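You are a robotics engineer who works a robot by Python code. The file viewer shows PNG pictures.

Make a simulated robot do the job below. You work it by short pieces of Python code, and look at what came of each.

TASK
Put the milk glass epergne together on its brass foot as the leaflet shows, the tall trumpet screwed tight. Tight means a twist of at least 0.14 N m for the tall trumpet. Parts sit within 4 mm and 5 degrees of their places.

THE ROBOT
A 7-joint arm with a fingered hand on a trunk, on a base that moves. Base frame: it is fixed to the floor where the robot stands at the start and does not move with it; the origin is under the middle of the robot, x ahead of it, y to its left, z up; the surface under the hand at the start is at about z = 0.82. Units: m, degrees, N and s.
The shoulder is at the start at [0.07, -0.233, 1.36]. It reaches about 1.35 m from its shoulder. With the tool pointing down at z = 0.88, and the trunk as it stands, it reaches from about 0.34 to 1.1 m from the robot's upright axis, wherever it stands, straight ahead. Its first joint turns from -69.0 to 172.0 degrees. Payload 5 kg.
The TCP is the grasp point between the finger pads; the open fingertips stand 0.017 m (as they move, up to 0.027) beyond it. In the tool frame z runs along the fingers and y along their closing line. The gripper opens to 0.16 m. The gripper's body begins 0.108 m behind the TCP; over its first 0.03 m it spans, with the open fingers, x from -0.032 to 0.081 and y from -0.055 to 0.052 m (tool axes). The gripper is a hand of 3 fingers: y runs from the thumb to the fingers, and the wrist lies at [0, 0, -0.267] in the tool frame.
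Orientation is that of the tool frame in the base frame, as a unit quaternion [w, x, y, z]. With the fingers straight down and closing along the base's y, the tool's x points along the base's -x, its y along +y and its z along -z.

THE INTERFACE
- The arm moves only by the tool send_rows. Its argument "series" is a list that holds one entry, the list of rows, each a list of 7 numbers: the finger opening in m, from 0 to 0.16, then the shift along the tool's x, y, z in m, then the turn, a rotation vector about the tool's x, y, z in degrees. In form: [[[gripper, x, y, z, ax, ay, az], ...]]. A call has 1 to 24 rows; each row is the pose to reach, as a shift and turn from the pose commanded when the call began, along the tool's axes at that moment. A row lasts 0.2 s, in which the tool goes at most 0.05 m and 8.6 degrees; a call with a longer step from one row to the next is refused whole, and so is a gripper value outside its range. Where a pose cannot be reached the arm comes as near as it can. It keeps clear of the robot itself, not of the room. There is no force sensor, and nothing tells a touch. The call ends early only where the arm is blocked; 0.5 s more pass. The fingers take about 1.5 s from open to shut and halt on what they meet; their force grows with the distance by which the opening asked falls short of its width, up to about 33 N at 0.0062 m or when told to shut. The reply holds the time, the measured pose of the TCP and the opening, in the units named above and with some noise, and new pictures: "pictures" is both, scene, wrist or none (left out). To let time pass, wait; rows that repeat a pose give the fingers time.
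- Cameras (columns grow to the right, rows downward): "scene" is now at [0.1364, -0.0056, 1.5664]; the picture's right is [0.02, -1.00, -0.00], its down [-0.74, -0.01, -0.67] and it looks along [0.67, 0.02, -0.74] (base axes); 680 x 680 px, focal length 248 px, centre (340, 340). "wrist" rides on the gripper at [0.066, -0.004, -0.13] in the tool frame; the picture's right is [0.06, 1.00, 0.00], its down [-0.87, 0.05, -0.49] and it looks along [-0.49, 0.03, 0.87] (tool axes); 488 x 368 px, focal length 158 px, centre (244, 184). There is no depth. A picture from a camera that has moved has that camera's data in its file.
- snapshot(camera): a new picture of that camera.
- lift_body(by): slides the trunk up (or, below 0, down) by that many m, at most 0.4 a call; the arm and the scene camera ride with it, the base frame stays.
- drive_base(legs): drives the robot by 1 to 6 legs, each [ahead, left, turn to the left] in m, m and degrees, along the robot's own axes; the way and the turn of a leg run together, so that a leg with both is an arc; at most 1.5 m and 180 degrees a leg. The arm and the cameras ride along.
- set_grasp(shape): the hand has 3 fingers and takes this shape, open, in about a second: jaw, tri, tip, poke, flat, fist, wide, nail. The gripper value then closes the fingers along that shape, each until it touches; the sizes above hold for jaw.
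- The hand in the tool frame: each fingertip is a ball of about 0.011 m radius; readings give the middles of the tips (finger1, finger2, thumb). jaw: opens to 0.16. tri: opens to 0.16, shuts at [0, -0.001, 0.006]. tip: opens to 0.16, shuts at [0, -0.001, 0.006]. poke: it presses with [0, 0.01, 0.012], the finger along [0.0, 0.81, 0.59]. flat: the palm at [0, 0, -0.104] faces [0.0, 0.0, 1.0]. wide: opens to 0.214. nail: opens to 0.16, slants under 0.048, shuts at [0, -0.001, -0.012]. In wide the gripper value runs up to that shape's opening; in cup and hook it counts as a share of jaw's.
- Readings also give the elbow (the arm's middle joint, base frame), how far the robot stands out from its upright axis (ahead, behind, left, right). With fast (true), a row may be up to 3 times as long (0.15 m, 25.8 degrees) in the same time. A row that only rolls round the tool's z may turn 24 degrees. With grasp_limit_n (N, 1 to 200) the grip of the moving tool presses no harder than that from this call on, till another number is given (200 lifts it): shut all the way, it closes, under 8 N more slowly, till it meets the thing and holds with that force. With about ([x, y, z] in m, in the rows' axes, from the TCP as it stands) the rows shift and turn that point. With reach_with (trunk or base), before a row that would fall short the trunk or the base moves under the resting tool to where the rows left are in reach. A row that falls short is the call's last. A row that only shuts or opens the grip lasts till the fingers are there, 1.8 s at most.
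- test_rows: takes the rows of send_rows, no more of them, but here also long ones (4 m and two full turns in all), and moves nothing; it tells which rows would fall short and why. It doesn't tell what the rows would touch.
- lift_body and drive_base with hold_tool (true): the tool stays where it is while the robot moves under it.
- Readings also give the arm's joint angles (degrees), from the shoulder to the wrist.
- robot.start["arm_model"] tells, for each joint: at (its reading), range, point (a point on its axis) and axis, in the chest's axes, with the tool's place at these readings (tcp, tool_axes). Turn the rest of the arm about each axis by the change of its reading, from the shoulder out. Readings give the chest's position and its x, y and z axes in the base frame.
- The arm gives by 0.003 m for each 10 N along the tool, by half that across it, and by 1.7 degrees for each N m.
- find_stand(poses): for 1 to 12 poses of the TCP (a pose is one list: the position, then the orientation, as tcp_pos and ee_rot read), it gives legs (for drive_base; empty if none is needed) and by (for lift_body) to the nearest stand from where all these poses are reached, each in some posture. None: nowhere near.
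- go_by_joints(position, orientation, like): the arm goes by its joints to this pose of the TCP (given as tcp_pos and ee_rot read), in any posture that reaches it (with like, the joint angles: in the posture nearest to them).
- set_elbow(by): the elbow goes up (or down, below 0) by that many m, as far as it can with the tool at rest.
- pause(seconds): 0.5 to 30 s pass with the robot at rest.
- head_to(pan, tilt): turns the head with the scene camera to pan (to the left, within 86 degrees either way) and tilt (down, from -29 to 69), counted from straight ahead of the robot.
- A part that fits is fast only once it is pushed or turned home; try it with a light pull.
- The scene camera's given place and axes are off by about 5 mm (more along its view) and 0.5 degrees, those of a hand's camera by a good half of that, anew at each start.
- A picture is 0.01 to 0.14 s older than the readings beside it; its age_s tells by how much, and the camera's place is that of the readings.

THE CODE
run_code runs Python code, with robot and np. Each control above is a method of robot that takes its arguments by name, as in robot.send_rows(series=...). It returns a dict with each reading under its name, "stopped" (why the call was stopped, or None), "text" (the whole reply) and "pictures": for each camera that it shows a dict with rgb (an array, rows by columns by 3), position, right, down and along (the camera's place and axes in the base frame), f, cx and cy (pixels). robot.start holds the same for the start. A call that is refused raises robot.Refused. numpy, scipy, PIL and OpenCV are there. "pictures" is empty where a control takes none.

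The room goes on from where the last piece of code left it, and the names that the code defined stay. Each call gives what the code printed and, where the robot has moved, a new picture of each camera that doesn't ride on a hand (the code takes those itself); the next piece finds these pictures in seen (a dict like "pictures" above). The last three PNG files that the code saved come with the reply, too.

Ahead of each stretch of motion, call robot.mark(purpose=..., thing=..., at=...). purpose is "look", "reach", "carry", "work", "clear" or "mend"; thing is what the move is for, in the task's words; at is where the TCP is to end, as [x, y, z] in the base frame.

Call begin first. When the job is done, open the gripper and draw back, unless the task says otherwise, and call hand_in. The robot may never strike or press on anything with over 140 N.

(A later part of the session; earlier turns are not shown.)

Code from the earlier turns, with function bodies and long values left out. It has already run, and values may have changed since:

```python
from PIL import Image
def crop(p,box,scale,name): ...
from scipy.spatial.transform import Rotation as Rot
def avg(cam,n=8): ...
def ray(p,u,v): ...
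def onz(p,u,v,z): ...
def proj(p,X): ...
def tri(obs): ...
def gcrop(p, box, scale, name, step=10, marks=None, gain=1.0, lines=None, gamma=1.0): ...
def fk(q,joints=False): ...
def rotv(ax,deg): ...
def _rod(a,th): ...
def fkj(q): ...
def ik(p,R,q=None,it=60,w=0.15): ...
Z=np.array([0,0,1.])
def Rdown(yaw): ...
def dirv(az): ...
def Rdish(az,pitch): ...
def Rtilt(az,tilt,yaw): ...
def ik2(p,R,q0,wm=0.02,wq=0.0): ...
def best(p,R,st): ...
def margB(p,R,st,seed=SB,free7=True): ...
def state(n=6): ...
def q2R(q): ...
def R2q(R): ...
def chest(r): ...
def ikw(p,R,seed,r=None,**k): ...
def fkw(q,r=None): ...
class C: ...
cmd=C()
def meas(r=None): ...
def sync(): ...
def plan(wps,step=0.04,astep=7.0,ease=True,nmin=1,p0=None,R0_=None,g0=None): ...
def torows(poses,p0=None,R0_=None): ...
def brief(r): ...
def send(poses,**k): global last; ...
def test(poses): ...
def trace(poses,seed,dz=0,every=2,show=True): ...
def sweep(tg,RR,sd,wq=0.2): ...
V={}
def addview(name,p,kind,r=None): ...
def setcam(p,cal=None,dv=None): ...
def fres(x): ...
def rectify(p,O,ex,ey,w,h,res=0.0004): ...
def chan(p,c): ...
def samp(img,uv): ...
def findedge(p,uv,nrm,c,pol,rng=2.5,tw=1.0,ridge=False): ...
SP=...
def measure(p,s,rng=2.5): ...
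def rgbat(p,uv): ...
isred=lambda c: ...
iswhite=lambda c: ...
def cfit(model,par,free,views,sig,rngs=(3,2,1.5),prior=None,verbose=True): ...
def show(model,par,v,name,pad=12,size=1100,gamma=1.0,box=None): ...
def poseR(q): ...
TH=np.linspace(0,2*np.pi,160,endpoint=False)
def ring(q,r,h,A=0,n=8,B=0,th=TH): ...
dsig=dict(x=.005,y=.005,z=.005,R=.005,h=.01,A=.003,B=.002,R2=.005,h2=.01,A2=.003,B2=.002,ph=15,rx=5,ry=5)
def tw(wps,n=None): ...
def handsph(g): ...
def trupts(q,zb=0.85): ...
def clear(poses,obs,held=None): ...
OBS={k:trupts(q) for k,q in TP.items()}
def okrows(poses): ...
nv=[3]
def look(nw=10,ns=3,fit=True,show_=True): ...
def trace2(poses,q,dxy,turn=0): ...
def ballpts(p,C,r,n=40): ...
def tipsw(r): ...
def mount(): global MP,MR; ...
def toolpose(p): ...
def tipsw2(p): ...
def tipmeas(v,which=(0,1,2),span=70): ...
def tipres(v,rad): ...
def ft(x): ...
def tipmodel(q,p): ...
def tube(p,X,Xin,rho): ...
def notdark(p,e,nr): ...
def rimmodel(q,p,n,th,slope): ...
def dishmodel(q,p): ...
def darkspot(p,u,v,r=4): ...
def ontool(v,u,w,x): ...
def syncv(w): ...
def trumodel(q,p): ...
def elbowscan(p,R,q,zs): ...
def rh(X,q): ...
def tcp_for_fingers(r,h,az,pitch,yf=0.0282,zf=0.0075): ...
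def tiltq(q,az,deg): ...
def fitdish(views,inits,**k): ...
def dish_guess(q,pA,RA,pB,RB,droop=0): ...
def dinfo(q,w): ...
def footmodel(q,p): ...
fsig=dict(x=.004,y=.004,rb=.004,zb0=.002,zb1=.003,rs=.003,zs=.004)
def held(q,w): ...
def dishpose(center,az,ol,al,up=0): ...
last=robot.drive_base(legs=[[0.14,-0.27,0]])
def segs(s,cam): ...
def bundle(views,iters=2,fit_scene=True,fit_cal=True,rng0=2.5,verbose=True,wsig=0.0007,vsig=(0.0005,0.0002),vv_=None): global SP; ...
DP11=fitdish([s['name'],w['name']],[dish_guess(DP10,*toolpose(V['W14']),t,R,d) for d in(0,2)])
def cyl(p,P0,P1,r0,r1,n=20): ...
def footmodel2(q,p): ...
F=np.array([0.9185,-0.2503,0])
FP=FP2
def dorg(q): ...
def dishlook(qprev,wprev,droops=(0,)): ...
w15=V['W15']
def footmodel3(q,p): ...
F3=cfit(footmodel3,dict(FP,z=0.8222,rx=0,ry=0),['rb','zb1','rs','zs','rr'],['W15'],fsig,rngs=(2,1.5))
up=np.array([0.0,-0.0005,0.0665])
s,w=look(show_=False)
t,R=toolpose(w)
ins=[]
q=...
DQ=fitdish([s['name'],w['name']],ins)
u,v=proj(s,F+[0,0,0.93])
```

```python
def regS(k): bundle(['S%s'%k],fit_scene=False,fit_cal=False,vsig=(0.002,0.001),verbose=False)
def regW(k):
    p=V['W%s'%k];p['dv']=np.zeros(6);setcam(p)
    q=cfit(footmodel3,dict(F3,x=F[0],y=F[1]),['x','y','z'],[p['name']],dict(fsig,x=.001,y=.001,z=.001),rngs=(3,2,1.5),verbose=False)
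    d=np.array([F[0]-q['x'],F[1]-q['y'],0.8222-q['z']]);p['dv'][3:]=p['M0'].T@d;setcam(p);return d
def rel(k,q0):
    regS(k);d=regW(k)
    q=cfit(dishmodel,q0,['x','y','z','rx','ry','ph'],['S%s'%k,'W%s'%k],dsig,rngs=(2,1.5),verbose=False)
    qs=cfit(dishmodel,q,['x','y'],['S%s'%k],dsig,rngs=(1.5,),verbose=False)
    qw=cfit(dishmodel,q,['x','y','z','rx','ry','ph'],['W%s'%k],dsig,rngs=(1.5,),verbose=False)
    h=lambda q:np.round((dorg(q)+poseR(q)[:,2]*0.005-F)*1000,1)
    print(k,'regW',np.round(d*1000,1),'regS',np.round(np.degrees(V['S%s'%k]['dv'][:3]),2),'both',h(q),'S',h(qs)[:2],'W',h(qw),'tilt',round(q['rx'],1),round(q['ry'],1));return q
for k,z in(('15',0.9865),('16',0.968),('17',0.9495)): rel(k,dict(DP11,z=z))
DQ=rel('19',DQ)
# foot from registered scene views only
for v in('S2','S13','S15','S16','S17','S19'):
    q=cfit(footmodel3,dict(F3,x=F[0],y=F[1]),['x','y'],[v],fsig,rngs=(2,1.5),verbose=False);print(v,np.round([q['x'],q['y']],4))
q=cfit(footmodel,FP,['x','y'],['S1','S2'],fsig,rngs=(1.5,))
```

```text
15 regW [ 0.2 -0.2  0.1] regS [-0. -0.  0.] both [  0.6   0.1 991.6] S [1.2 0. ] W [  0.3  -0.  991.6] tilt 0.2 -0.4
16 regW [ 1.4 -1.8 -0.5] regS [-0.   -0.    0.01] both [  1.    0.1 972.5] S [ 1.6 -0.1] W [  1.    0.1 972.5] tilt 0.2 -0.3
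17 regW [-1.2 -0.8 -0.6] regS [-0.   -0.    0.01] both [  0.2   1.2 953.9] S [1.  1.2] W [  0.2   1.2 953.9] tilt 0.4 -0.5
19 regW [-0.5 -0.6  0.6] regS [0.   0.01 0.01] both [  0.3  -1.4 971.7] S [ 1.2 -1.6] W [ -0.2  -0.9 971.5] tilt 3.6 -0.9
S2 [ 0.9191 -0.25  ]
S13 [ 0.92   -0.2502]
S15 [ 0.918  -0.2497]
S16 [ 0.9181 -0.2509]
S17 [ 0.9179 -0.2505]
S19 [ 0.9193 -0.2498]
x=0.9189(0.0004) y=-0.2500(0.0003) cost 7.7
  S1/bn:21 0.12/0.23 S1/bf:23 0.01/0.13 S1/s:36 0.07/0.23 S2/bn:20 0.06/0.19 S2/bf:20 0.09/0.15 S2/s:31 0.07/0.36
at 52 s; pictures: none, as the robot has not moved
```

```python
def dishmove(q,z,bias=(0,-0.0004),level=True):
    h=dorg(q)+poseR(q)[:,2]*0.005
    Rl=poseR(q).T if level else np.eye(3)
    tgt=np.array([F[0]+bias[0],F[1]+bias[1],z+0.005])
    return tgt+Rl@(cmd.p-h),Rl@cmd.R
def dlook(q,w0,droops=(0,)):
    s,w=look(show_=False);t,R=toolpose(w)
    q=fitdish([s['name'],w['name']],[dish_guess(q,*toolpose(w0),t,R,d) for d in droops],verbose=False)
    q=rel(nv[0],q);dinfo(q,w);print('tool-cmd',np.round((t-cmd.p)*1000,1),np.round(np.degrees(Rot.from_matrix(R@cmd.R.T).as_rotvec()),2),last['fingertips'])
    u,v=proj(s,F+[0,0,0.93]);gcrop(s,(int(u-45),int(v-40),int(u+55),int(v+40)),8,'b.png',step=0)
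    return q,s,w
a=dishmove(DQ,0.967);b=dishmove(DQ,0.953)
robot.mark(purpose='carry',thing='dish',at=[float(x) for x in dishmove(DQ,0.885)[0]])
send(plan([a+(0,)],step=0.004,astep=1.5,ease=False)+plan([b+(0,)],step=0.004,p0=a[0],R0_=a[1],ease=False))
DQ,s,w=dlook(DQ,w,(0,-3))
```

```text
t 54.0 stopped None tcp [ 0.8932 -0.3434  0.9839] err mm [ 1.6 -0.7 -0.6] rot err [0.11 0.   0.03] w 0.0106 q [73.2, 56.9, -118.7, 97.6, 10.1, 28.7, -116.0] trunk [-0.913, 0.027]
views 20
20 regW [-2.7 -1.2  0.3] regS [-0.    0.01  0.01] both [  0.3  -1.  958.7] S [ 1.1 -1. ] W [ -0.2  -1.  958.6] tilt 0.3 0.0
tips in dish [[0.0968, 0.025], [0.0975, 0.0266], [0.0858, 0.0457]] tilt 0.33 toward -84 low 0.9535
origin in tool [ 0.0019 -0.0022  0.1005] axis in tool [-0.0549 -0.9425 -0.3296] level pitch 19.28
tool-cmd [ 1.9 -0.9 -0.2] [0.06 0.03 0.02] [[0.014, 0.0051, 0.0015], [-0.0149, 0.0053, 0.0011], [0.0002, -0.017, 0.0044]]
at 54 s; pictures: scene, b.png
```

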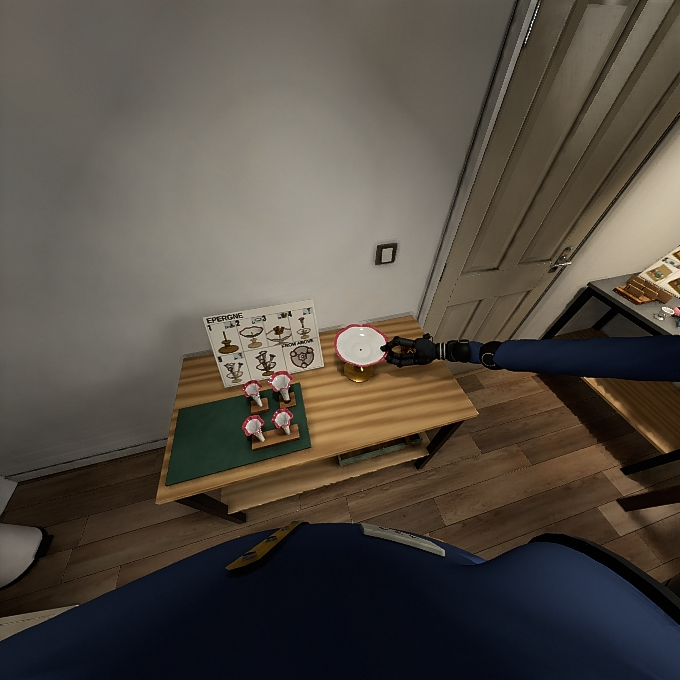

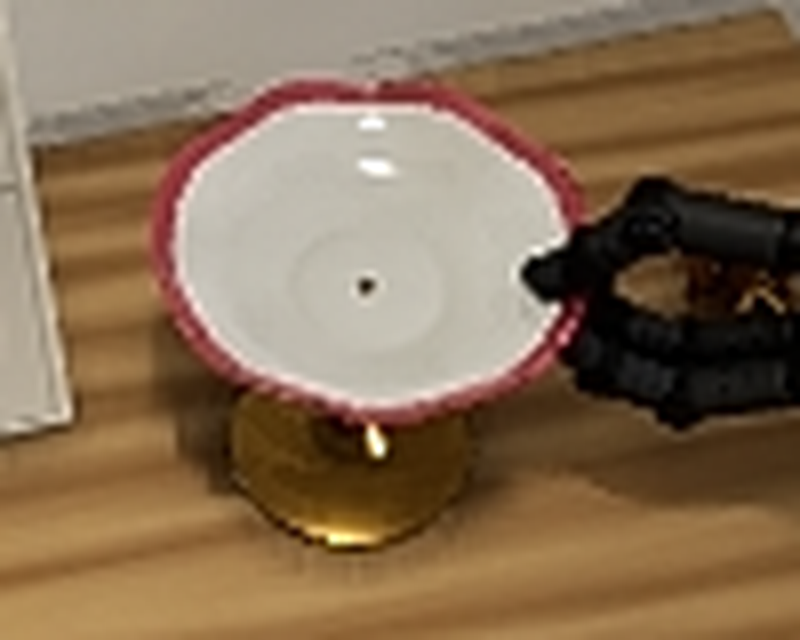

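```python
a=cmd.p+[0,0.0006,0]
send([(a+[0,0,-0.0025*i],cmd.R,0) for i in range(0,5)])
DQ,s,w=dlook(DQ,w,(0,-3))
```

```text
t 55.3 stopped None tcp [ 0.8906 -0.3432  0.9723] err mm [-1.  -1.1 -2.2] rot err [0.11 0.   0.03] w 0.0105 q [72.2, 56.3, -118.6, 96.7, 10.6, 28.9, -116.3] trunk [-0.913, 0.027]
views 21
21 regW [-1.3 -2.   0.5] regS [-0.    0.01  0.01] both [  0.5  -0.7 946.2] S [ 1.1 -0.7] W [  0.2  -0.8 946.3] tilt -0.1 0.2
tips in dish [[0.0961, 0.0249], [0.0975, 0.0264], [0.0856, 0.0456]] tilt 0.29 toward 31 low 0.941
origin in tool [ 0.0041 -0.0015  0.1001] axis in tool [-0.0533 -0.9454 -0.3215] level pitch 18.78
tool-cmd [ 0.1 -0.  -2. ] [0.04 0.02 0.03] [[0.014, 0.0051, 0.0015], [-0.0149, 0.0053, 0.0011], [0.0002, -0.017, 0.0044]]
at 55 s; pictures: scene, b.png
```

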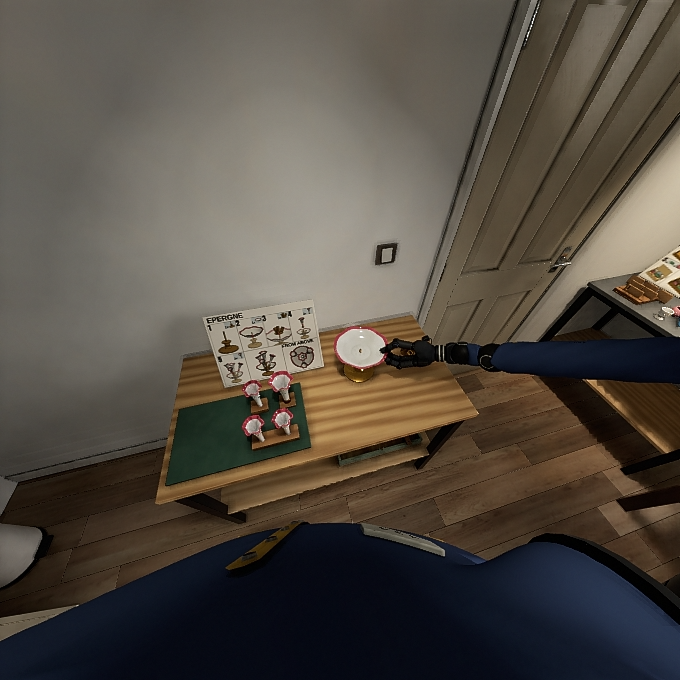

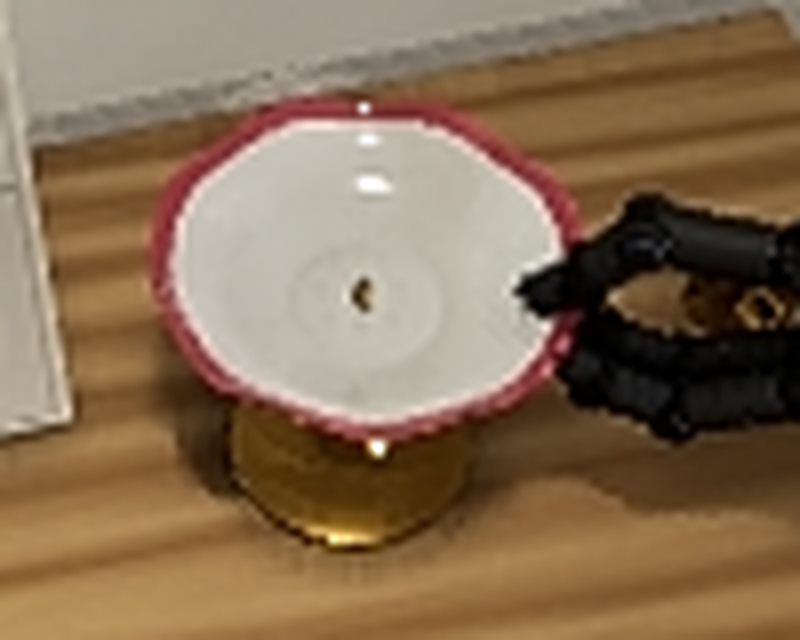

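```python
for zt in(0.917,0.892):
    z0=DQ['z'];off=(dorg(DQ)+poseR(DQ)[:,2]*0.005-F)[:2]
    d=np.r_[(np.array([0.0002,-0.0006])-off)*0.7,zt-z0]
    send(plan([(cmd.p+d,cmd.R,0)],step=0.005,ease=False))
    DQ,s,w=dlook(DQ,w,(0,-3,-8))
    if abs(DQ['z']-zt)>0.003 or np.hypot(DQ['rx'],DQ['ry'])>1.5: print('check');break
```

```text
t 56.6 stopped None tcp [ 0.8923 -0.3442  0.9495] err mm [ 0.9 -2.1 -0.8] rot err [0.11 0.   0.03] w 0.0105 q [70.1, 55.1, -118.3, 94.5, 11.8, 29.7, -116.8] trunk [-0.913, 0.027]
views 22
22 regW [-1.3 -0.5 -0.6] regS [-0.    0.01  0.01] both [  0.3  -0.8 923.4] S [ 1.5 -0.8] W [ -0.7  -0.7 923.3] tilt 0.4 -0.0
tips in dish [[0.0958, 0.0257], [0.0972, 0.0272], [0.0852, 0.0463]] tilt 0.36 toward -90 low 0.9182
origin in tool [ 0.004  -0.0012  0.1   ] axis in tool [-0.0548 -0.9435 -0.3267] level pitch 19.1
tool-cmd [ 0.2 -0.2 -0.7] [ 0.26 -0.06  0.04] [[0.014, 0.0051, 0.0015], [-0.0149, 0.0053, 0.0011], [0.0002, -0.017, 0.0044]]
t 58.1 stopped None tcp [ 0.8916 -0.3437  0.924 ] err mm [ 0.2 -1.8  0.1] rot err [0.11 0.   0.03] w 0.0106 q [69.2, 53.3, -120.2, 92.0, 14.7, 30.3, -116.4] trunk [-0.913, 0.027]
views 23
23 regW [-0.6 -1.3  0.2] regS [-0.    0.01  0.01] both [ -0.   -1.1 897.6] S [ 0.9 -0.9] W [ -0.6  -1.5 897.5] tilt -0.0 0.0
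tips in dish [[0.0959, 0.0251], [0.0973, 0.0266], [0.0853, 0.0458]] tilt 0.04 toward 14 low 0.8925
origin in tool [ 0.0043 -0.0016  0.0999] axis in tool [-0.0549 -0.9442 -0.3247] level pitch 18.98
tool-cmd [-0.3 -0.5 -0.1] [ 0.01 -0.05  0.04] [[0.014, 0.0051, 0.0015], [-0.0149, 0.0053, 0.0011], [0.0002, -0.017, 0.0044]]
at 58 s; pictures: scene, b.png
```

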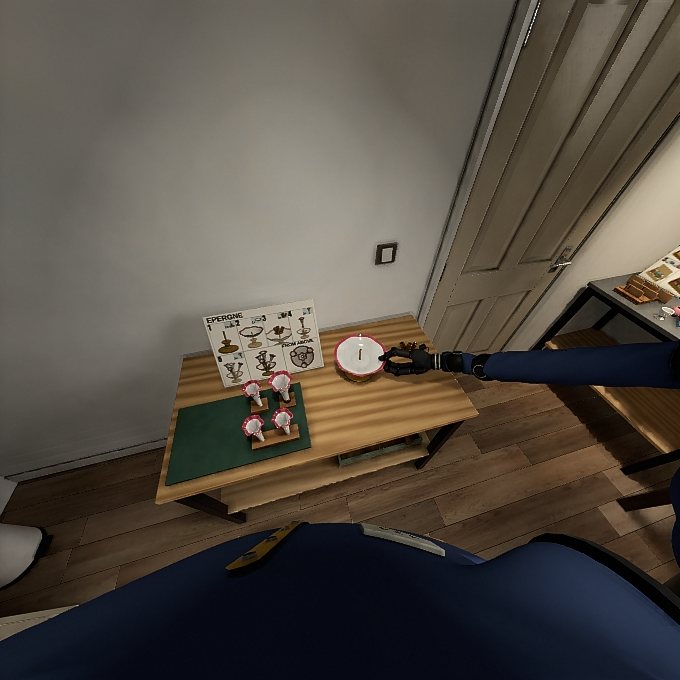

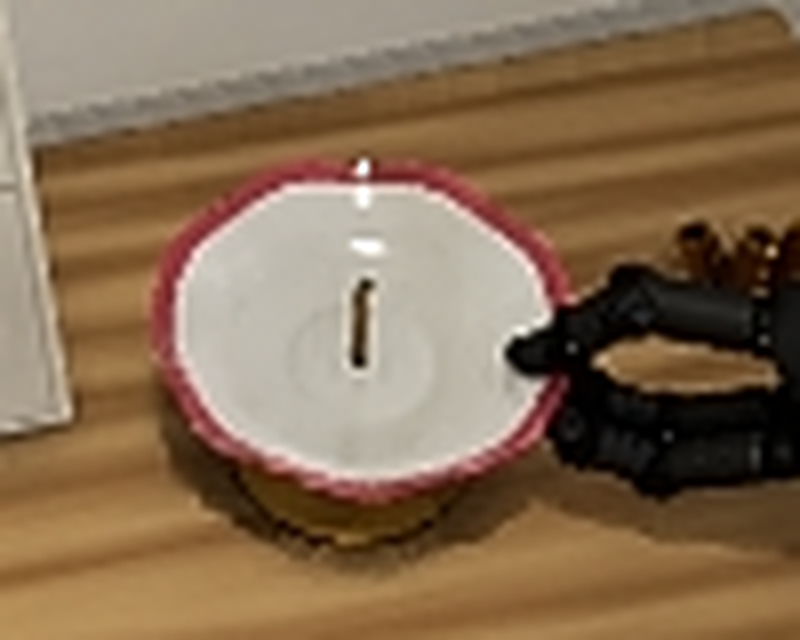

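```python
send(plan([(cmd.p+[0,0.0003,-0.0095],cmd.R,0)],step=0.003,ease=False))
DQ,s,w=dlook(DQ,w,(0,-3))
gcrop(w,(180,40,380,240),5,'a.png',step=0,gamma=0.7)
```

```text
t 59.2 stopped None tcp [ 0.8919 -0.3451  0.9145] err mm [ 0.5 -3.5  0.1] rot err [ 0.35 -0.1   0.13] w 0.0107 q [68.0, 52.8, -119.9, 90.8, 15.5, 30.8, -116.5] trunk [-0.913, 0.027]
views 24
24 regW [-1.1 -4.9  1.2] regS [0.   0.   0.01] both [  1.4  -0.4 892. ] S [ 1.1 -0. ] W [ -0.1  -4.3 892.4] tilt 2.1 -0.6
tips in dish [[0.0971, 0.0249], [0.0985, 0.0265], [0.0868, 0.0437]] tilt 2.23 toward -106 low 0.8854
origin in tool [ 0.0043 -0.0053  0.1008] axis in tool [-0.0554 -0.9333 -0.3549] level pitch 20.82
tool-cmd [ 0.3 -2.  -0.1] [ 0.4  -0.21 -0.01] [[0.014, 0.0051, 0.0015], [-0.0149, 0.0053, 0.0011], [-0.0009, -0.0151, 0.0042]]
at 59 s; pictures: scene, b.png, a.png
```

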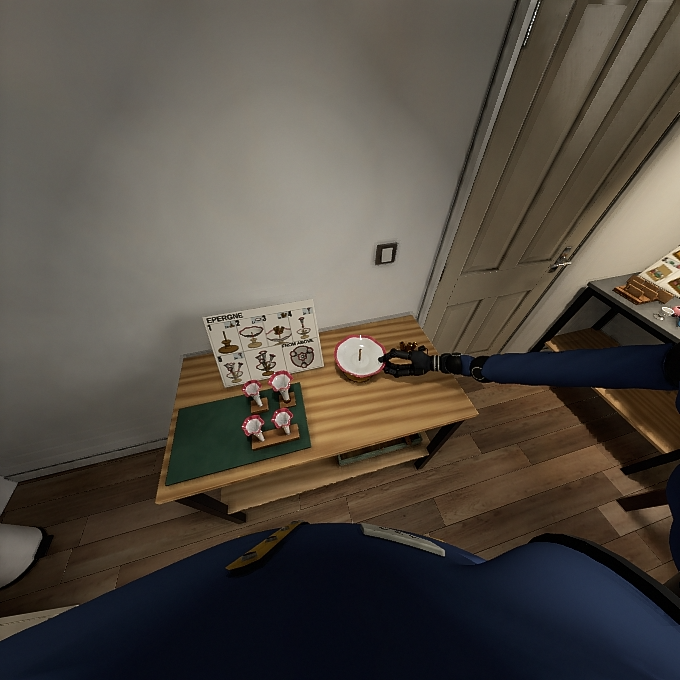

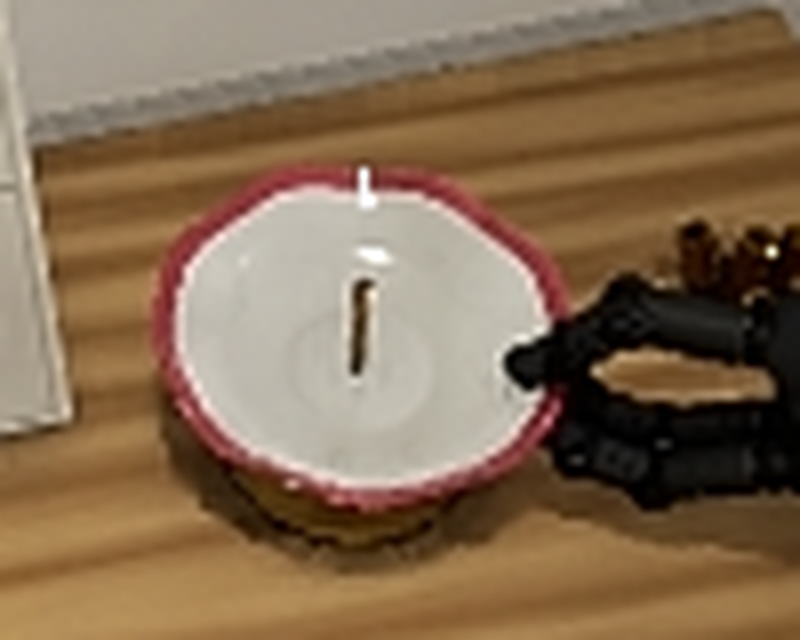

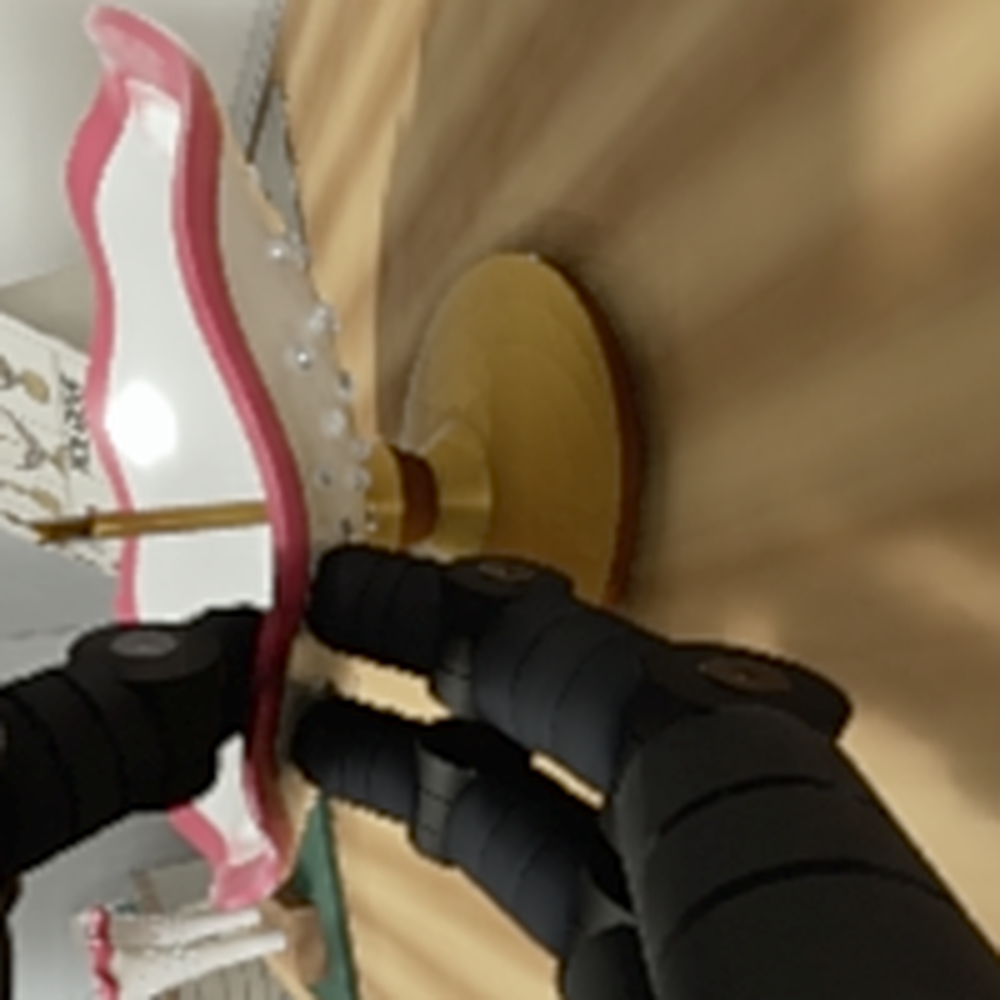

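```python
V['W24']['dv']=np.zeros(6);setcam(V['W24'])
hp={'c':[('S1',421,316.5),('W1',249.3,215),('W0',202.5,243)],'front':[('S1',422,326),('W1',250.5,203.5),('W0',203,234)],
'left':[('S1',412.2,316.3),('W1',258,216.5),('W0',211,243.8)],'right':[('S1',427.3,317.3),('W1',239.3,215.3),('W0',195,242.5)]}
HP={}
for k,o in hp.items():
    HP[k],e=tri([(V[v],u,w_) for v,u,w_ in o]);print(k,HP[k],e)
for k in('front','left','right'):
    d=HP[k]-HP['c'];print(k,np.hypot(*d[:2]),np.degrees(np.arctan2(d[1],d[0])))
# leaflet pictures, rectified from the closest views
def leafframe():
    s=SP;n=dirv(s['psi']);t=dirv(s['psi']+90)
    ex=-dirv(s['psi']+s['lpsi']+90);tl=np.radians(s['ltilt']);ey=-(dirv(s['psi']+s['lpsi'])*np.sin(tl)+Z*np.cos(tl))
    return s['la']*n+s['lb']*t+[0,0,s['lz']]-ex*s['lw']/2-ey*s['lh'],ex,ey
O,ex,ey=leafframe()
Image.fromarray(rectify(V['W14'],O+ex*0.2+ey*0.02,ex,ey,0.22,0.28,0.00025)).save('a.png')
Image.fromarray(rectify(V['W3'],O+ex*0.2+ey*0.06,ex,ey,0.12,0.11,0.00012)).save('b.png')
Image.fromarray(rectify(V['W10'],O+ey*0.02,ex,ey,0.13,0.28,0.00025)).save('c.png')
```

```text
c [ 1.0315 -0.4816  0.871 ] [array([0.1, 0.8]), array([-0.2,  0.1]), array([0.2, 0.9])]
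front [ 0.9916 -0.4799  0.8605] [array([0. , 0.2]), array([-0.1, -0.1]), array([0.1, 0.2])]
left [ 1.0439 -0.4509  0.8618] [array([0.3, 0.6]), array([-0.3, -0. ]), array([0.5, 0.7])]
right [ 1.0467 -0.5146  0.8557] [array([0.2, 0.3]), array([-0.2, -0.2]), array([0.4, 0.5])]
front 0.03990657068526705 177.50634299933924
left 0.03307066677940904 67.99600171880341
right 0.036334045865168516 -65.19995756331315
at 59 s; pictures: a.png, b.png, c.png
```

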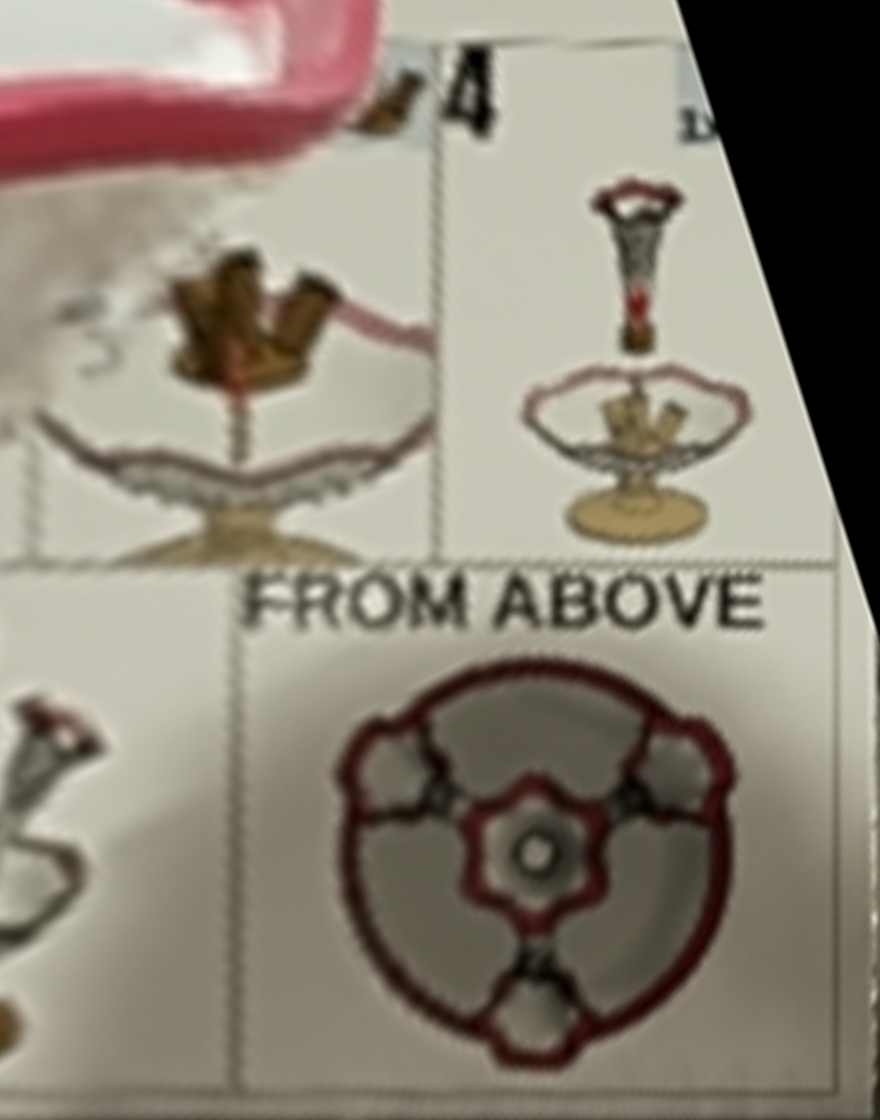

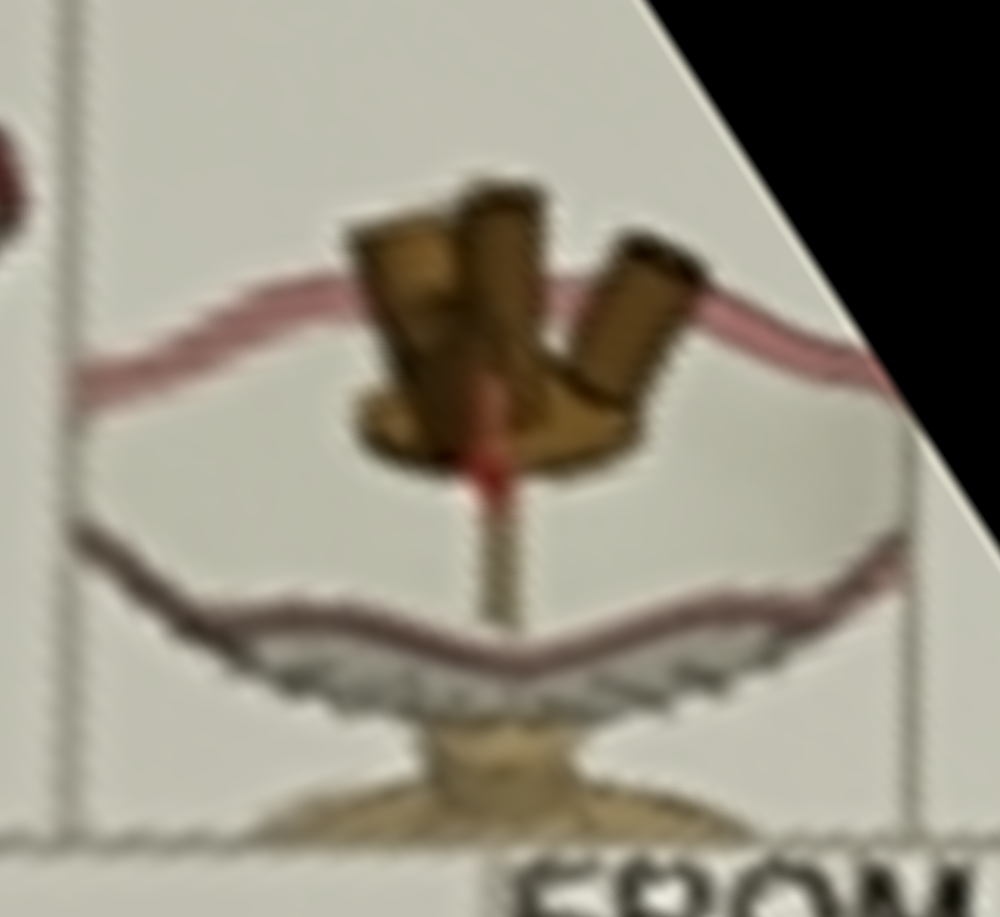

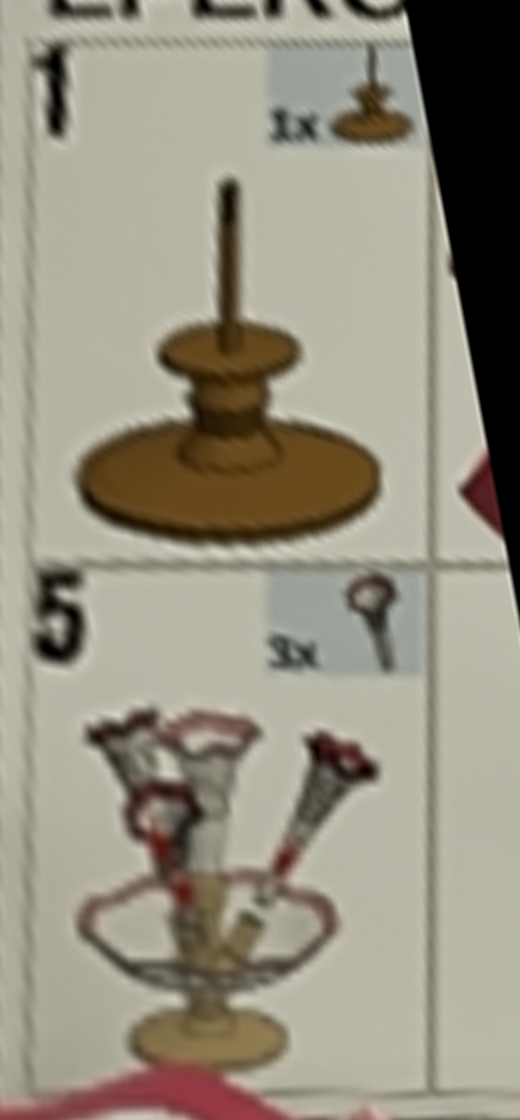

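```python
def handsph(g):
    o=[];u=g/0.16
    for x,sg,J in((0.015,1,[(0.011+0.08*u,0.006+0.04*u*(1-u)),(0.033+0.0525*u,-0.016-0.006*u),(0.053+0.017*u,-0.052-0.009*u),(0.04,-0.105)]),(-0.015,1,None),(0,-1,[(0.012+0.08*u,0.005+0.04*u*(1-u)),(0.027+0.062*u,-0.022+0.004*u),(0.0615+0.01*u,-0.054-0.003*u),(0.04,-0.11)])):
        J=J or Jf;Jf=J
        for k in range(3):
            for s_ in np.linspace(0,1,4,endpoint=False):
                y,z=np.array(J[k])*(1-s_)+np.array(J[k+1])*s_;o.append((x,sg*y,z,0.011+0.0012*(k+s_)+(0.001 if sg<0 else 0)))
    for y in(-0.025,0,0.025): o.append((0,y,-0.135,0.036))
    o+=[(0.066,-0.004,-0.14,0.02),(0.04,-0.004,-0.16,0.015)]
    for z in(-0.18,-0.22,-0.267): o.append((0,0,z,0.05))
    return np.array(o)
DF=dict(DQ,x=F[0],y=F[1],z=0.8855,rx=0,ry=0)
OBS['dish']=np.vstack([ring(DF,r_,h_,A_) for r_,h_,A_ in[(0.107,0.0437,0.0035),(0.104,0.046,0.0035),(0.096,0.041,0.0027),(0.0986,0.037,0.0027),(0.085,0.032,0),(0.085,0.026,0),(0.06,0.017,0),(0.04,0.009,0)]])
Hc=np.array([1.028,-0.4817,0])
p0=cmd.p.copy();R0h=cmd.R.copy();bk=-dirv(75)*np.cos(np.radians(36))+Z*np.sin(np.radians(36))
o1=[(p0+[0,0,0.003],R0h,0.02),(p0+[0,0,0.005],R0h,0.045)]
p1=o1[-1][0]
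pl=o1+plan([(p1+0.045*bk,R0h,0.045),((0.93,-0.44,0.99),Rdish(45,50),0.04),(Hc+[0,0,0.95],Rdown(90),0.03)],step=0.03,astep=6.5,p0=p1,R0_=R0h,g0=0.045)
print(len(pl),okrows(pl));clear(pl[1:],{'dish':OBS['dish']});clear(pl,{'h':np.array(list(HP.values()))})
print(okrows(pl[::2]+[(Hc+[0,0,0.87],Rdown(90),0.03),(Hc+[0,0,1.03],Rdown(90),0.03),(F+[0,0,1.03],Rdown(106),0.03),(F+[0,0,0.94],Rdown(106),0.03)]))
```

```text
21 OK
{'dish': (0.017, 0)}
{'h': (0.06, 20)}
OK
at 59 s; pictures: scene
```

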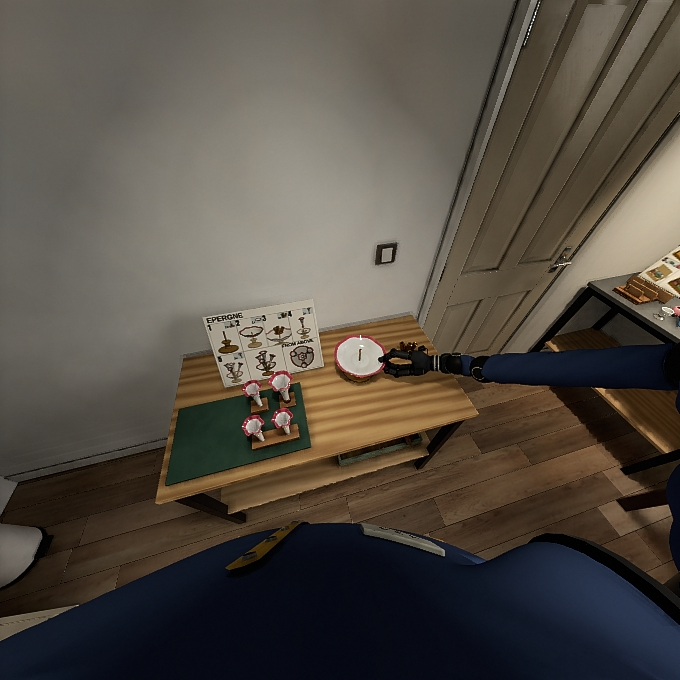

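```python
p1=p0+[0,0,0.004]
robot.mark(purpose='clear',thing='dish',at=[float(x) for x in p1+0.045*bk])
pl=[(p1,R0h,0.0),(p1,R0h,0.045)]+plan([(p1+0.045*bk,R0h,0.045),((0.93,-0.44,0.99),Rdish(45,50),0.04),(Hc+[0,0,0.945],Rdown(90),0.03)],step=0.03,astep=6.5,p0=p1,R0_=R0h,g0=0.045)
send(pl[:5])
robot.mark(purpose='reach',thing='holder',at=[1.028,-0.482,0.872])
send(pl[5:]);print(last['fingertips'])
s,w=look();t,R=toolpose(w);regS(nv[0])
DF=cfit(dishmodel,DF,['x','y','z','rx','ry','ph'],[s['name'],w['name']],dsig,rngs=(3,2,1.5))
u,v=proj(w,Hc+[0,0,0.85]);gcrop(w,(int(u-45),int(v-45),int(u+45),int(v+45)),12,'a.png',gamma=0.6)
```

```text
t 61.7 stopped None tcp [ 0.8833 -0.3927  0.9547] err mm [-0.6 -1.7 -1. ] rot err [-0.01  0.17 -0.02] w 0.0438 q [73.9, 59.8, -121.1, 98.4, 8.6, 25.0, -116.0] trunk [-0.913, 0.027]
t 65.4 stopped None tcp [ 1.0275 -0.4822  0.9451] err mm [-0.5 -0.5  0.1] rot err [0.16 0.   0.08] w 0.0308 q [89.6, 34.1, -118.1, 77.5, -62.1, 5.3, -45.0] trunk [-0.913, 0.027]
[[0.0143, 0.0262, 0.0056], [-0.0153, 0.0249, 0.0057], [0.0002, -0.0274, 0.0048]]
views 25
x=0.9206(0.0005) y=-0.2509(0.0003) z=0.8856(0.0005) rx=-0.1336(0.2708) ry=-0.7929(0.2335) ph=67.0268(0.4642) cost 16.3
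  S25/in:144 -0.10/0.14 S25/out:151 0.12/0.09 W25/out:16 0.03/0.41
at 65 s; pictures: scene, w.png, a.png
```

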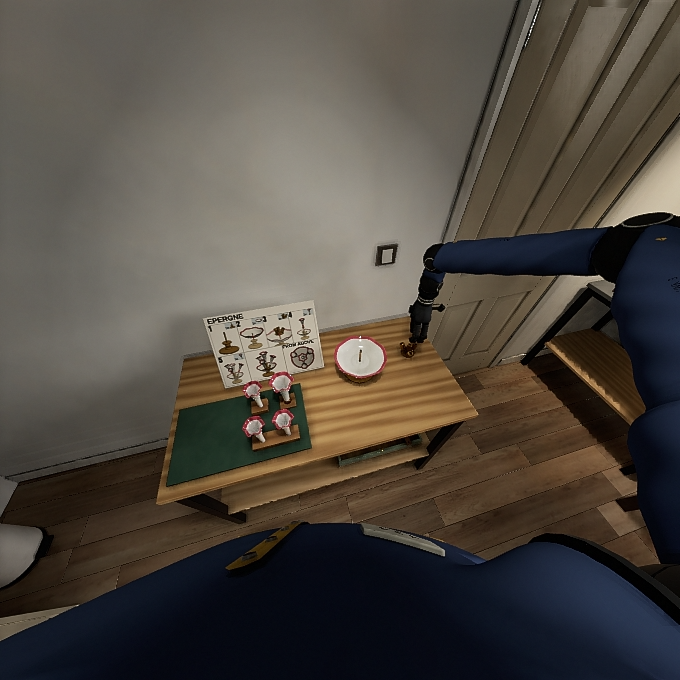

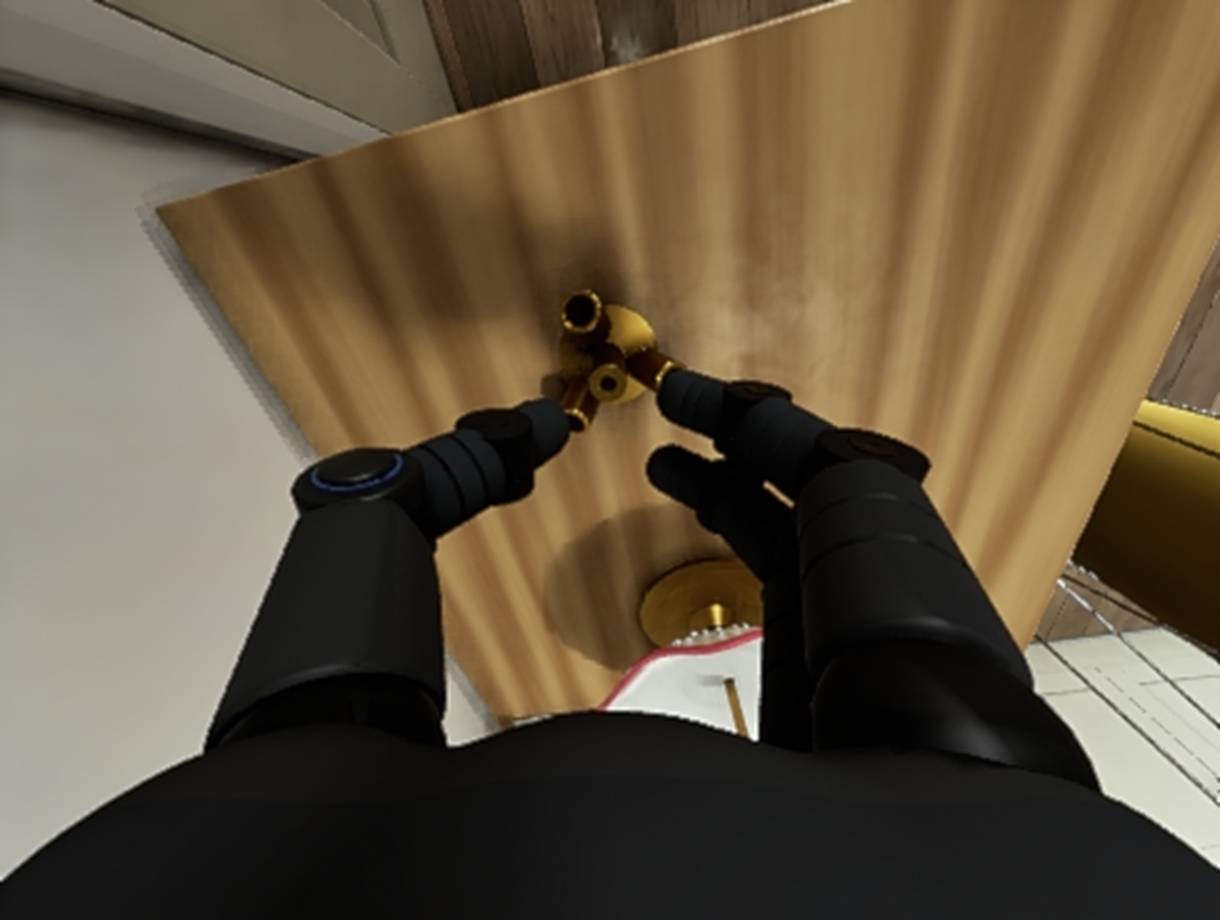

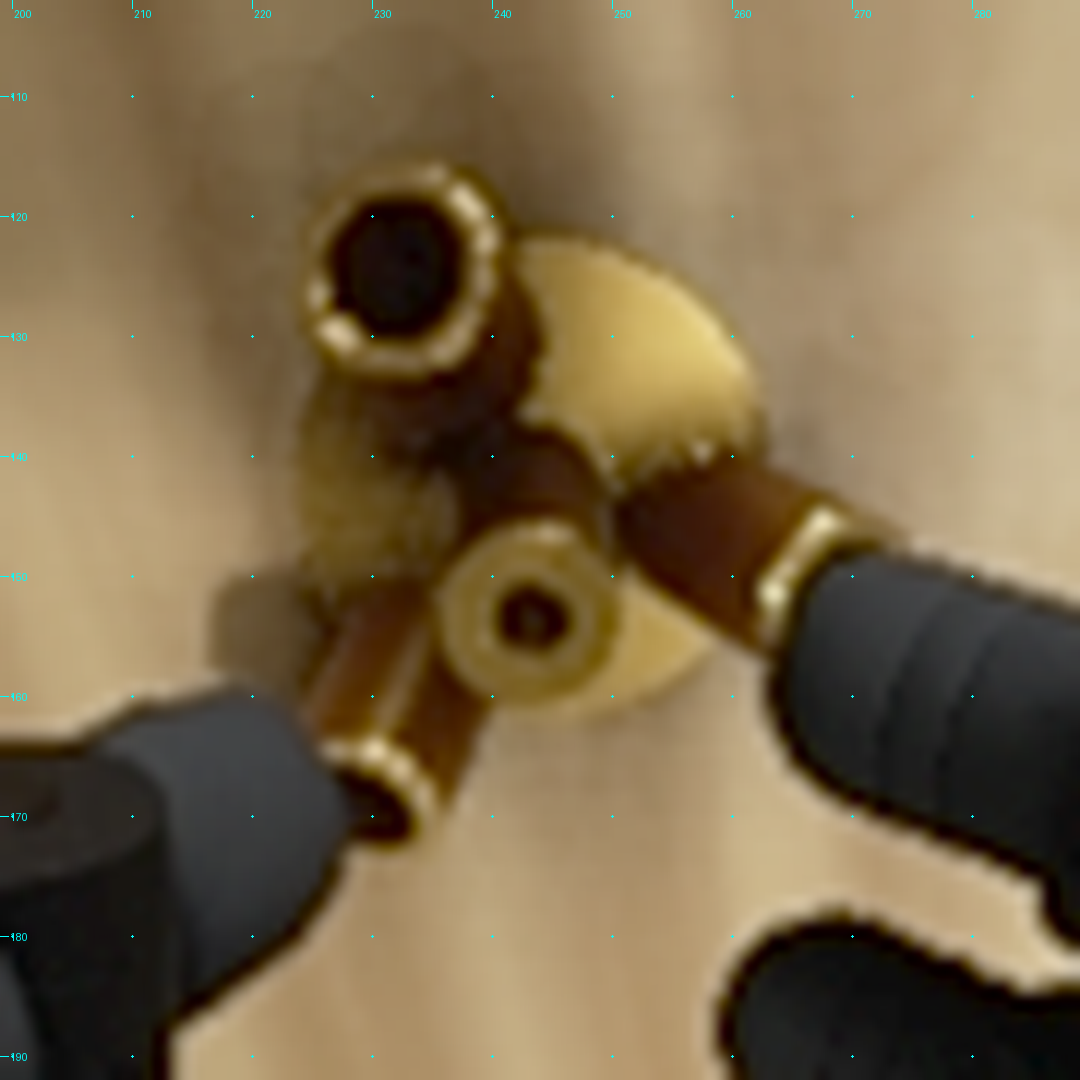

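```python
def frame(q): return np.array([q['x'],q['y'],q['z']]),poseR(q)
def sockets(q):
    o,R=frame(q);out=[]
    for k in range(3):
        d=dirv(q['ph']+120*k);t=np.radians(q['tau']);out.append((o+R@(d*q['rm']+Z*q['hm']),R@(d*np.sin(t)+Z*np.cos(t))))
    return out
def hcyls(q):
    o,R=frame(q);z=R[:,2]
    return [(o,o+z*q['hd'],q['rd']),(o,o+z*q['hc'],q['rc'])]+[(m-a*0.036,m,q['ro']) for m,a in sockets(q)]
def occluded(X,cam,cyls,skip=(),grow=0.001):
    d=cam-X;d/=np.linalg.norm(d,axis=1)[:,None];s_=np.linspace(0.002,0.12,60);P=X[:,None]+s_[None,:,None]*d[:,None];occ=np.zeros(len(X),bool)
    for i,(A,B,r) in enumerate(cyls):
        if i in skip: continue
        a=B-A;L=np.linalg.norm(a);a=a/L;h=(P-A)@a;rr=np.linalg.norm(P-A-h[...,None]*a,axis=2);occ|=((h>0)&(h<L+grow)&(rr<r+grow)).any(1)
    return occ
def handocc(p,X,grow=0.001):
    r=p.get('r')
    if not r or 'width' not in r: return np.zeros(len(X),bool)
    wv=V.get('W'+p['name'][1:]);t,R=toolpose(wv);ft=np.array(r['fingertips']);g=max(0,(ft[:2,1].mean()-ft[2,1])-0.023);h=handsph(g)
    h=h[:-5] if p['kind']=='W' else h
    c=h[:,:3]@R.T+t;d=X-p['position'];L=np.linalg.norm(d,axis=1);d=d/L[:,None];v=c-p['position'];s_=d@v.T
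    dist=np.sqrt(np.maximum((v*v).sum(1)[None]-s_**2,0));return ((dist<h[:,3][None]+grow)&(s_<L[:,None])&(s_>0)).any(1)
def circ(C,a,r,n=36):
    e1=np.cross(a,[0.3,0.9,0.1]);e1/=np.linalg.norm(e1);e2=np.cross(a,e1);th=np.linspace(0,2*np.pi,n,endpoint=False)
    return C+r*(np.cos(th)[:,None]*e1+np.sin(th)[:,None]*e2)
def holdermodel(q,p):
    o,R=frame(q);z=R[:,2];cam=p['position'];out=[];close=np.linalg.norm(cam-o)/p['f']<0.002
    def vis(X,skip): return lambda:~occluded(X,cam,hcyls(q)+q.get('_occ',[]),skip)&~handocc(p,X)
    def add(nm,X,Xin,c,pol,mins,skip,extra=None):
        vf=vis(X,skip);out.append((nm,X,Xin,c,pol,mins,(lambda p,e,nr:vf()&(extra(p,e,nr) if extra else True))))
    bg=lambda p,e,nr:(rgbat(p,e-2*nr)[:,2]>rgbat(p,e+1.5*nr)[:,2]+12)&(rgbat(p,e-2*nr)[:,0]>60)
    if close:
        T=o+z*q['hc'];add('bore',circ(T,z,q['rb'],20),circ(T,z,q['rb']*.5,20),'gray',-1,10,(1,))
        X=circ(T,z,q['rc'],28);nearside=((X-T)@(cam-T)>0.001);add('top',X,circ(T,z,q['rc']*.5,28),'gray',1,10,(1,),lambda p,e,nr:nearside&(rgbat(p,e-2*nr)[:,2]<30))
        add('topf',X,circ(T,z,q['rc']*.5,28),'B',-1,10,(1,),lambda p,e,nr:~nearside&bg(p,e,nr))
    X=circ(o+z*q['hd'],z,q['rd'],60);far=((X-o)@(cam-o-z*((cam-o)@z))<0);add('df',X,circ(o+z*q['hd'],z,q['rd']*.8,60),'B',-1,8,(0,),lambda p,e,nr:far&bg(p,e,nr))
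    add('dn',circ(o,z,q['rd'],60),circ(o,z,q['rd']*.8,60),'B',-1,8,(0,),lambda p,e,nr:~far&bg(p,e,nr))
    a_,b_,m_=cyl(p,o+z*0.012,o+z*(q['hc']-0.003),q['rc'],q['rc'],12);add('ca',a_,m_,'B',-1,12,(1,),bg);add('cb',b_,m_,'B',-1,12,(1,),bg)
    for k,(m,a) in enumerate(sockets(q)):
        cv=a@(cam-m)/np.linalg.norm(cam-m)
        if close and cv>0.45: add('i%d'%k,circ(m,a,q['ri'],28),circ(m,a,q['ri']*.5,28),'gray',-1,12,(2+k,))
        X=circ(m,a,q['ro'],28);fs=((X-m)@(cam-m)<-0.0002);add('o%d'%k,X,circ(m,a,q['ro']*.5,28),'B',-1,12,(2+k,),lambda p,e,nr,fs=fs:fs&bg(p,e,nr))
        if cv<0.95:
            a_,b_,m_=cyl(p,m-a*0.03,m-a*0.003,q['ro'],q['ro'],12);add('a%d'%k,a_,m_,'B',-1,12,(2+k,),bg);add('b%d'%k,b_,m_,'B',-1,12,(2+k,),bg)
    return out
hsig=dict(x=.003,y=.003,z=.003,ph=5,rx=3,ry=3,rd=.002,hd=.002,hc=.003,rc=.001,rb=.001,rm=.003,hm=.003,tau=5,ro=.001,ri=.001)
HQ=dict(x=1.028,y=-0.4817,z=0.8222,ph=60,rx=0,ry=0,rd=0.03,hd=0.003,hc=0.05,rc=0.01,rb=0.0042,rm=0.037,hm=0.037,tau=28,ro=0.011,ri=0.008)
HQ=cfit(holdermodel,HQ,['x','y','ph','rd','hd','hc','rc','rb','rm','hm','tau','ro','ri'],['W25','W0','W1','W2','S1','S2','S5','S8'],hsig,rngs=(4,3,2,1.5))
show(holdermodel,HQ,'W25','a.png',gamma=0.6);show(holdermodel,HQ,'W1','b.png',gamma=0.6,pad=4,size=700);show(holdermodel,HQ,'S1','c.png',gamma=0.6,pad=4,size=700)
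```

```text
x=1.0287(0.0001) y=-0.4805(0.0001) ph=56.9206(0.2329) rd=0.0324(0.0002) hd=0.0086(0.0009) hc=0.0510(0.0007) rc=0.0101(0.0002) rb=0.0043(0.0002) rm=0.0376(0.0002) hm=0.0348(0.0004) tau=30.7255(1.1374) ro=0.0106(0.0002) ri=0.0085(0.0001) cost 84.7
  W25/bore:20 0.02/0.15 W25/topf:11 -0.02/0.33 W25/df:7 0.02/0.46 W25/dn:9 0.15/0.35 W25/ca:3 0.06/0.01 W25/i0:12 -0.10/0.12 W25/o0:5 -0.84/0.10 W25/a0:10 0.18/0.18 W25/a1:7 0.72/0.13 W25/b1:7 -0.16/0.07 W25/i2:28 0.06/0.25 W25/o2:11 -1.10/0.20 W25/b2:7 0.61/0.87 W0/df:6 -0.20/0.19 W0/dn:30 -0.08/0.23 W0/ca:8 -0.15/0.32 W0/o0:10 0.05/0.05 W0/a0:10 0.04/0.16 W0/b0:3 0.38/0.99 W0/o1:5 -0.49/0.59 W0/o2:10 -0.09/0.43 W0/a2:7 -0.19/0.16 W0/b2:8 -0.06/0.04 W1/df:6 -0.51/0.35 W1/dn:25 -0.15/0.19 W1/o0:13 0.18/0.11 W1/a0:11 0.27/0.22 W1/b0:2 0.56/0.07 W1/o2:10 -0.30/0.31 W1/a2:10 0.26/0.19 W1/b2:7 -0.23/0.14 W2/df:7 -0.29/0.52 W2/dn:21 -0.19/0.29 W2/o0:14 -0.11/0.04 W2/a0:10 0.57/0.14 W2/b0:8 0.28/0.13 W2/o2:14 -0.24/0.33 W2/a2:12 0.45/0.07 W2/b2:11 -0.15/0.12 S1/df:2 -0.18/0.11 S1/dn:30 0.08/0.18 S1/ca:5 -0.01/0.13 S1/o0:11 0.29/0.12 S1/a0:9 0.02/0.11 S1/b0:6 0.58/0.19 S1/o2:10 0.01/0.75 S1/a2:2 0.29/0.08 S1/b2:9 -0.20/0.30 S2/df:4 -0.59/0.05 S2/dn:25 0.17/0.12 S2/ca:2 0.29/0.00 S2/o0:14 -0.04/0.19 S2/a0:10 0.12/0.09 S2/b0:8 0.33/0.03 S2/o2:8 -0.80/0.66 S2/a2:4 0.34/0.32 S2/b2:10 -0.12/0.06 S5/df:4 -0.05/0.68 S5/dn:30 -0.06/0.27 S5/ca:6 -0.06/0.04 S5/o0:14 -0.03/0.27 S5/a0:10 -0.02/0.07 S5/b0:8 0.42/0.10 S5/o1:9 -0.93/0.67 S5/b1:10 1.06/0.11 S5/o2:14 0.03/0.72 S5/a2:2 0.93/0.30 S5/b2:11 -0.24/0.21 S8/df:5 -0.41/0.42 S8/dn:30 -0.08/0.34 S8/ca:6 0.10/0.03 S8/o0:14 -0.03/0.25 S8/a0:10 0.05/0.12 S8/b0:6 0.18/0.13 S8/o1:9 -0.83/0.66 S8/b1:10 0.96/0.06 S8/o2:14 -0.71/0.73 S8/a2:2 0.86/0.15 S8/b2:10 -0.26/0.31
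at 65 s; pictures: a.png, b.png, c.png
```

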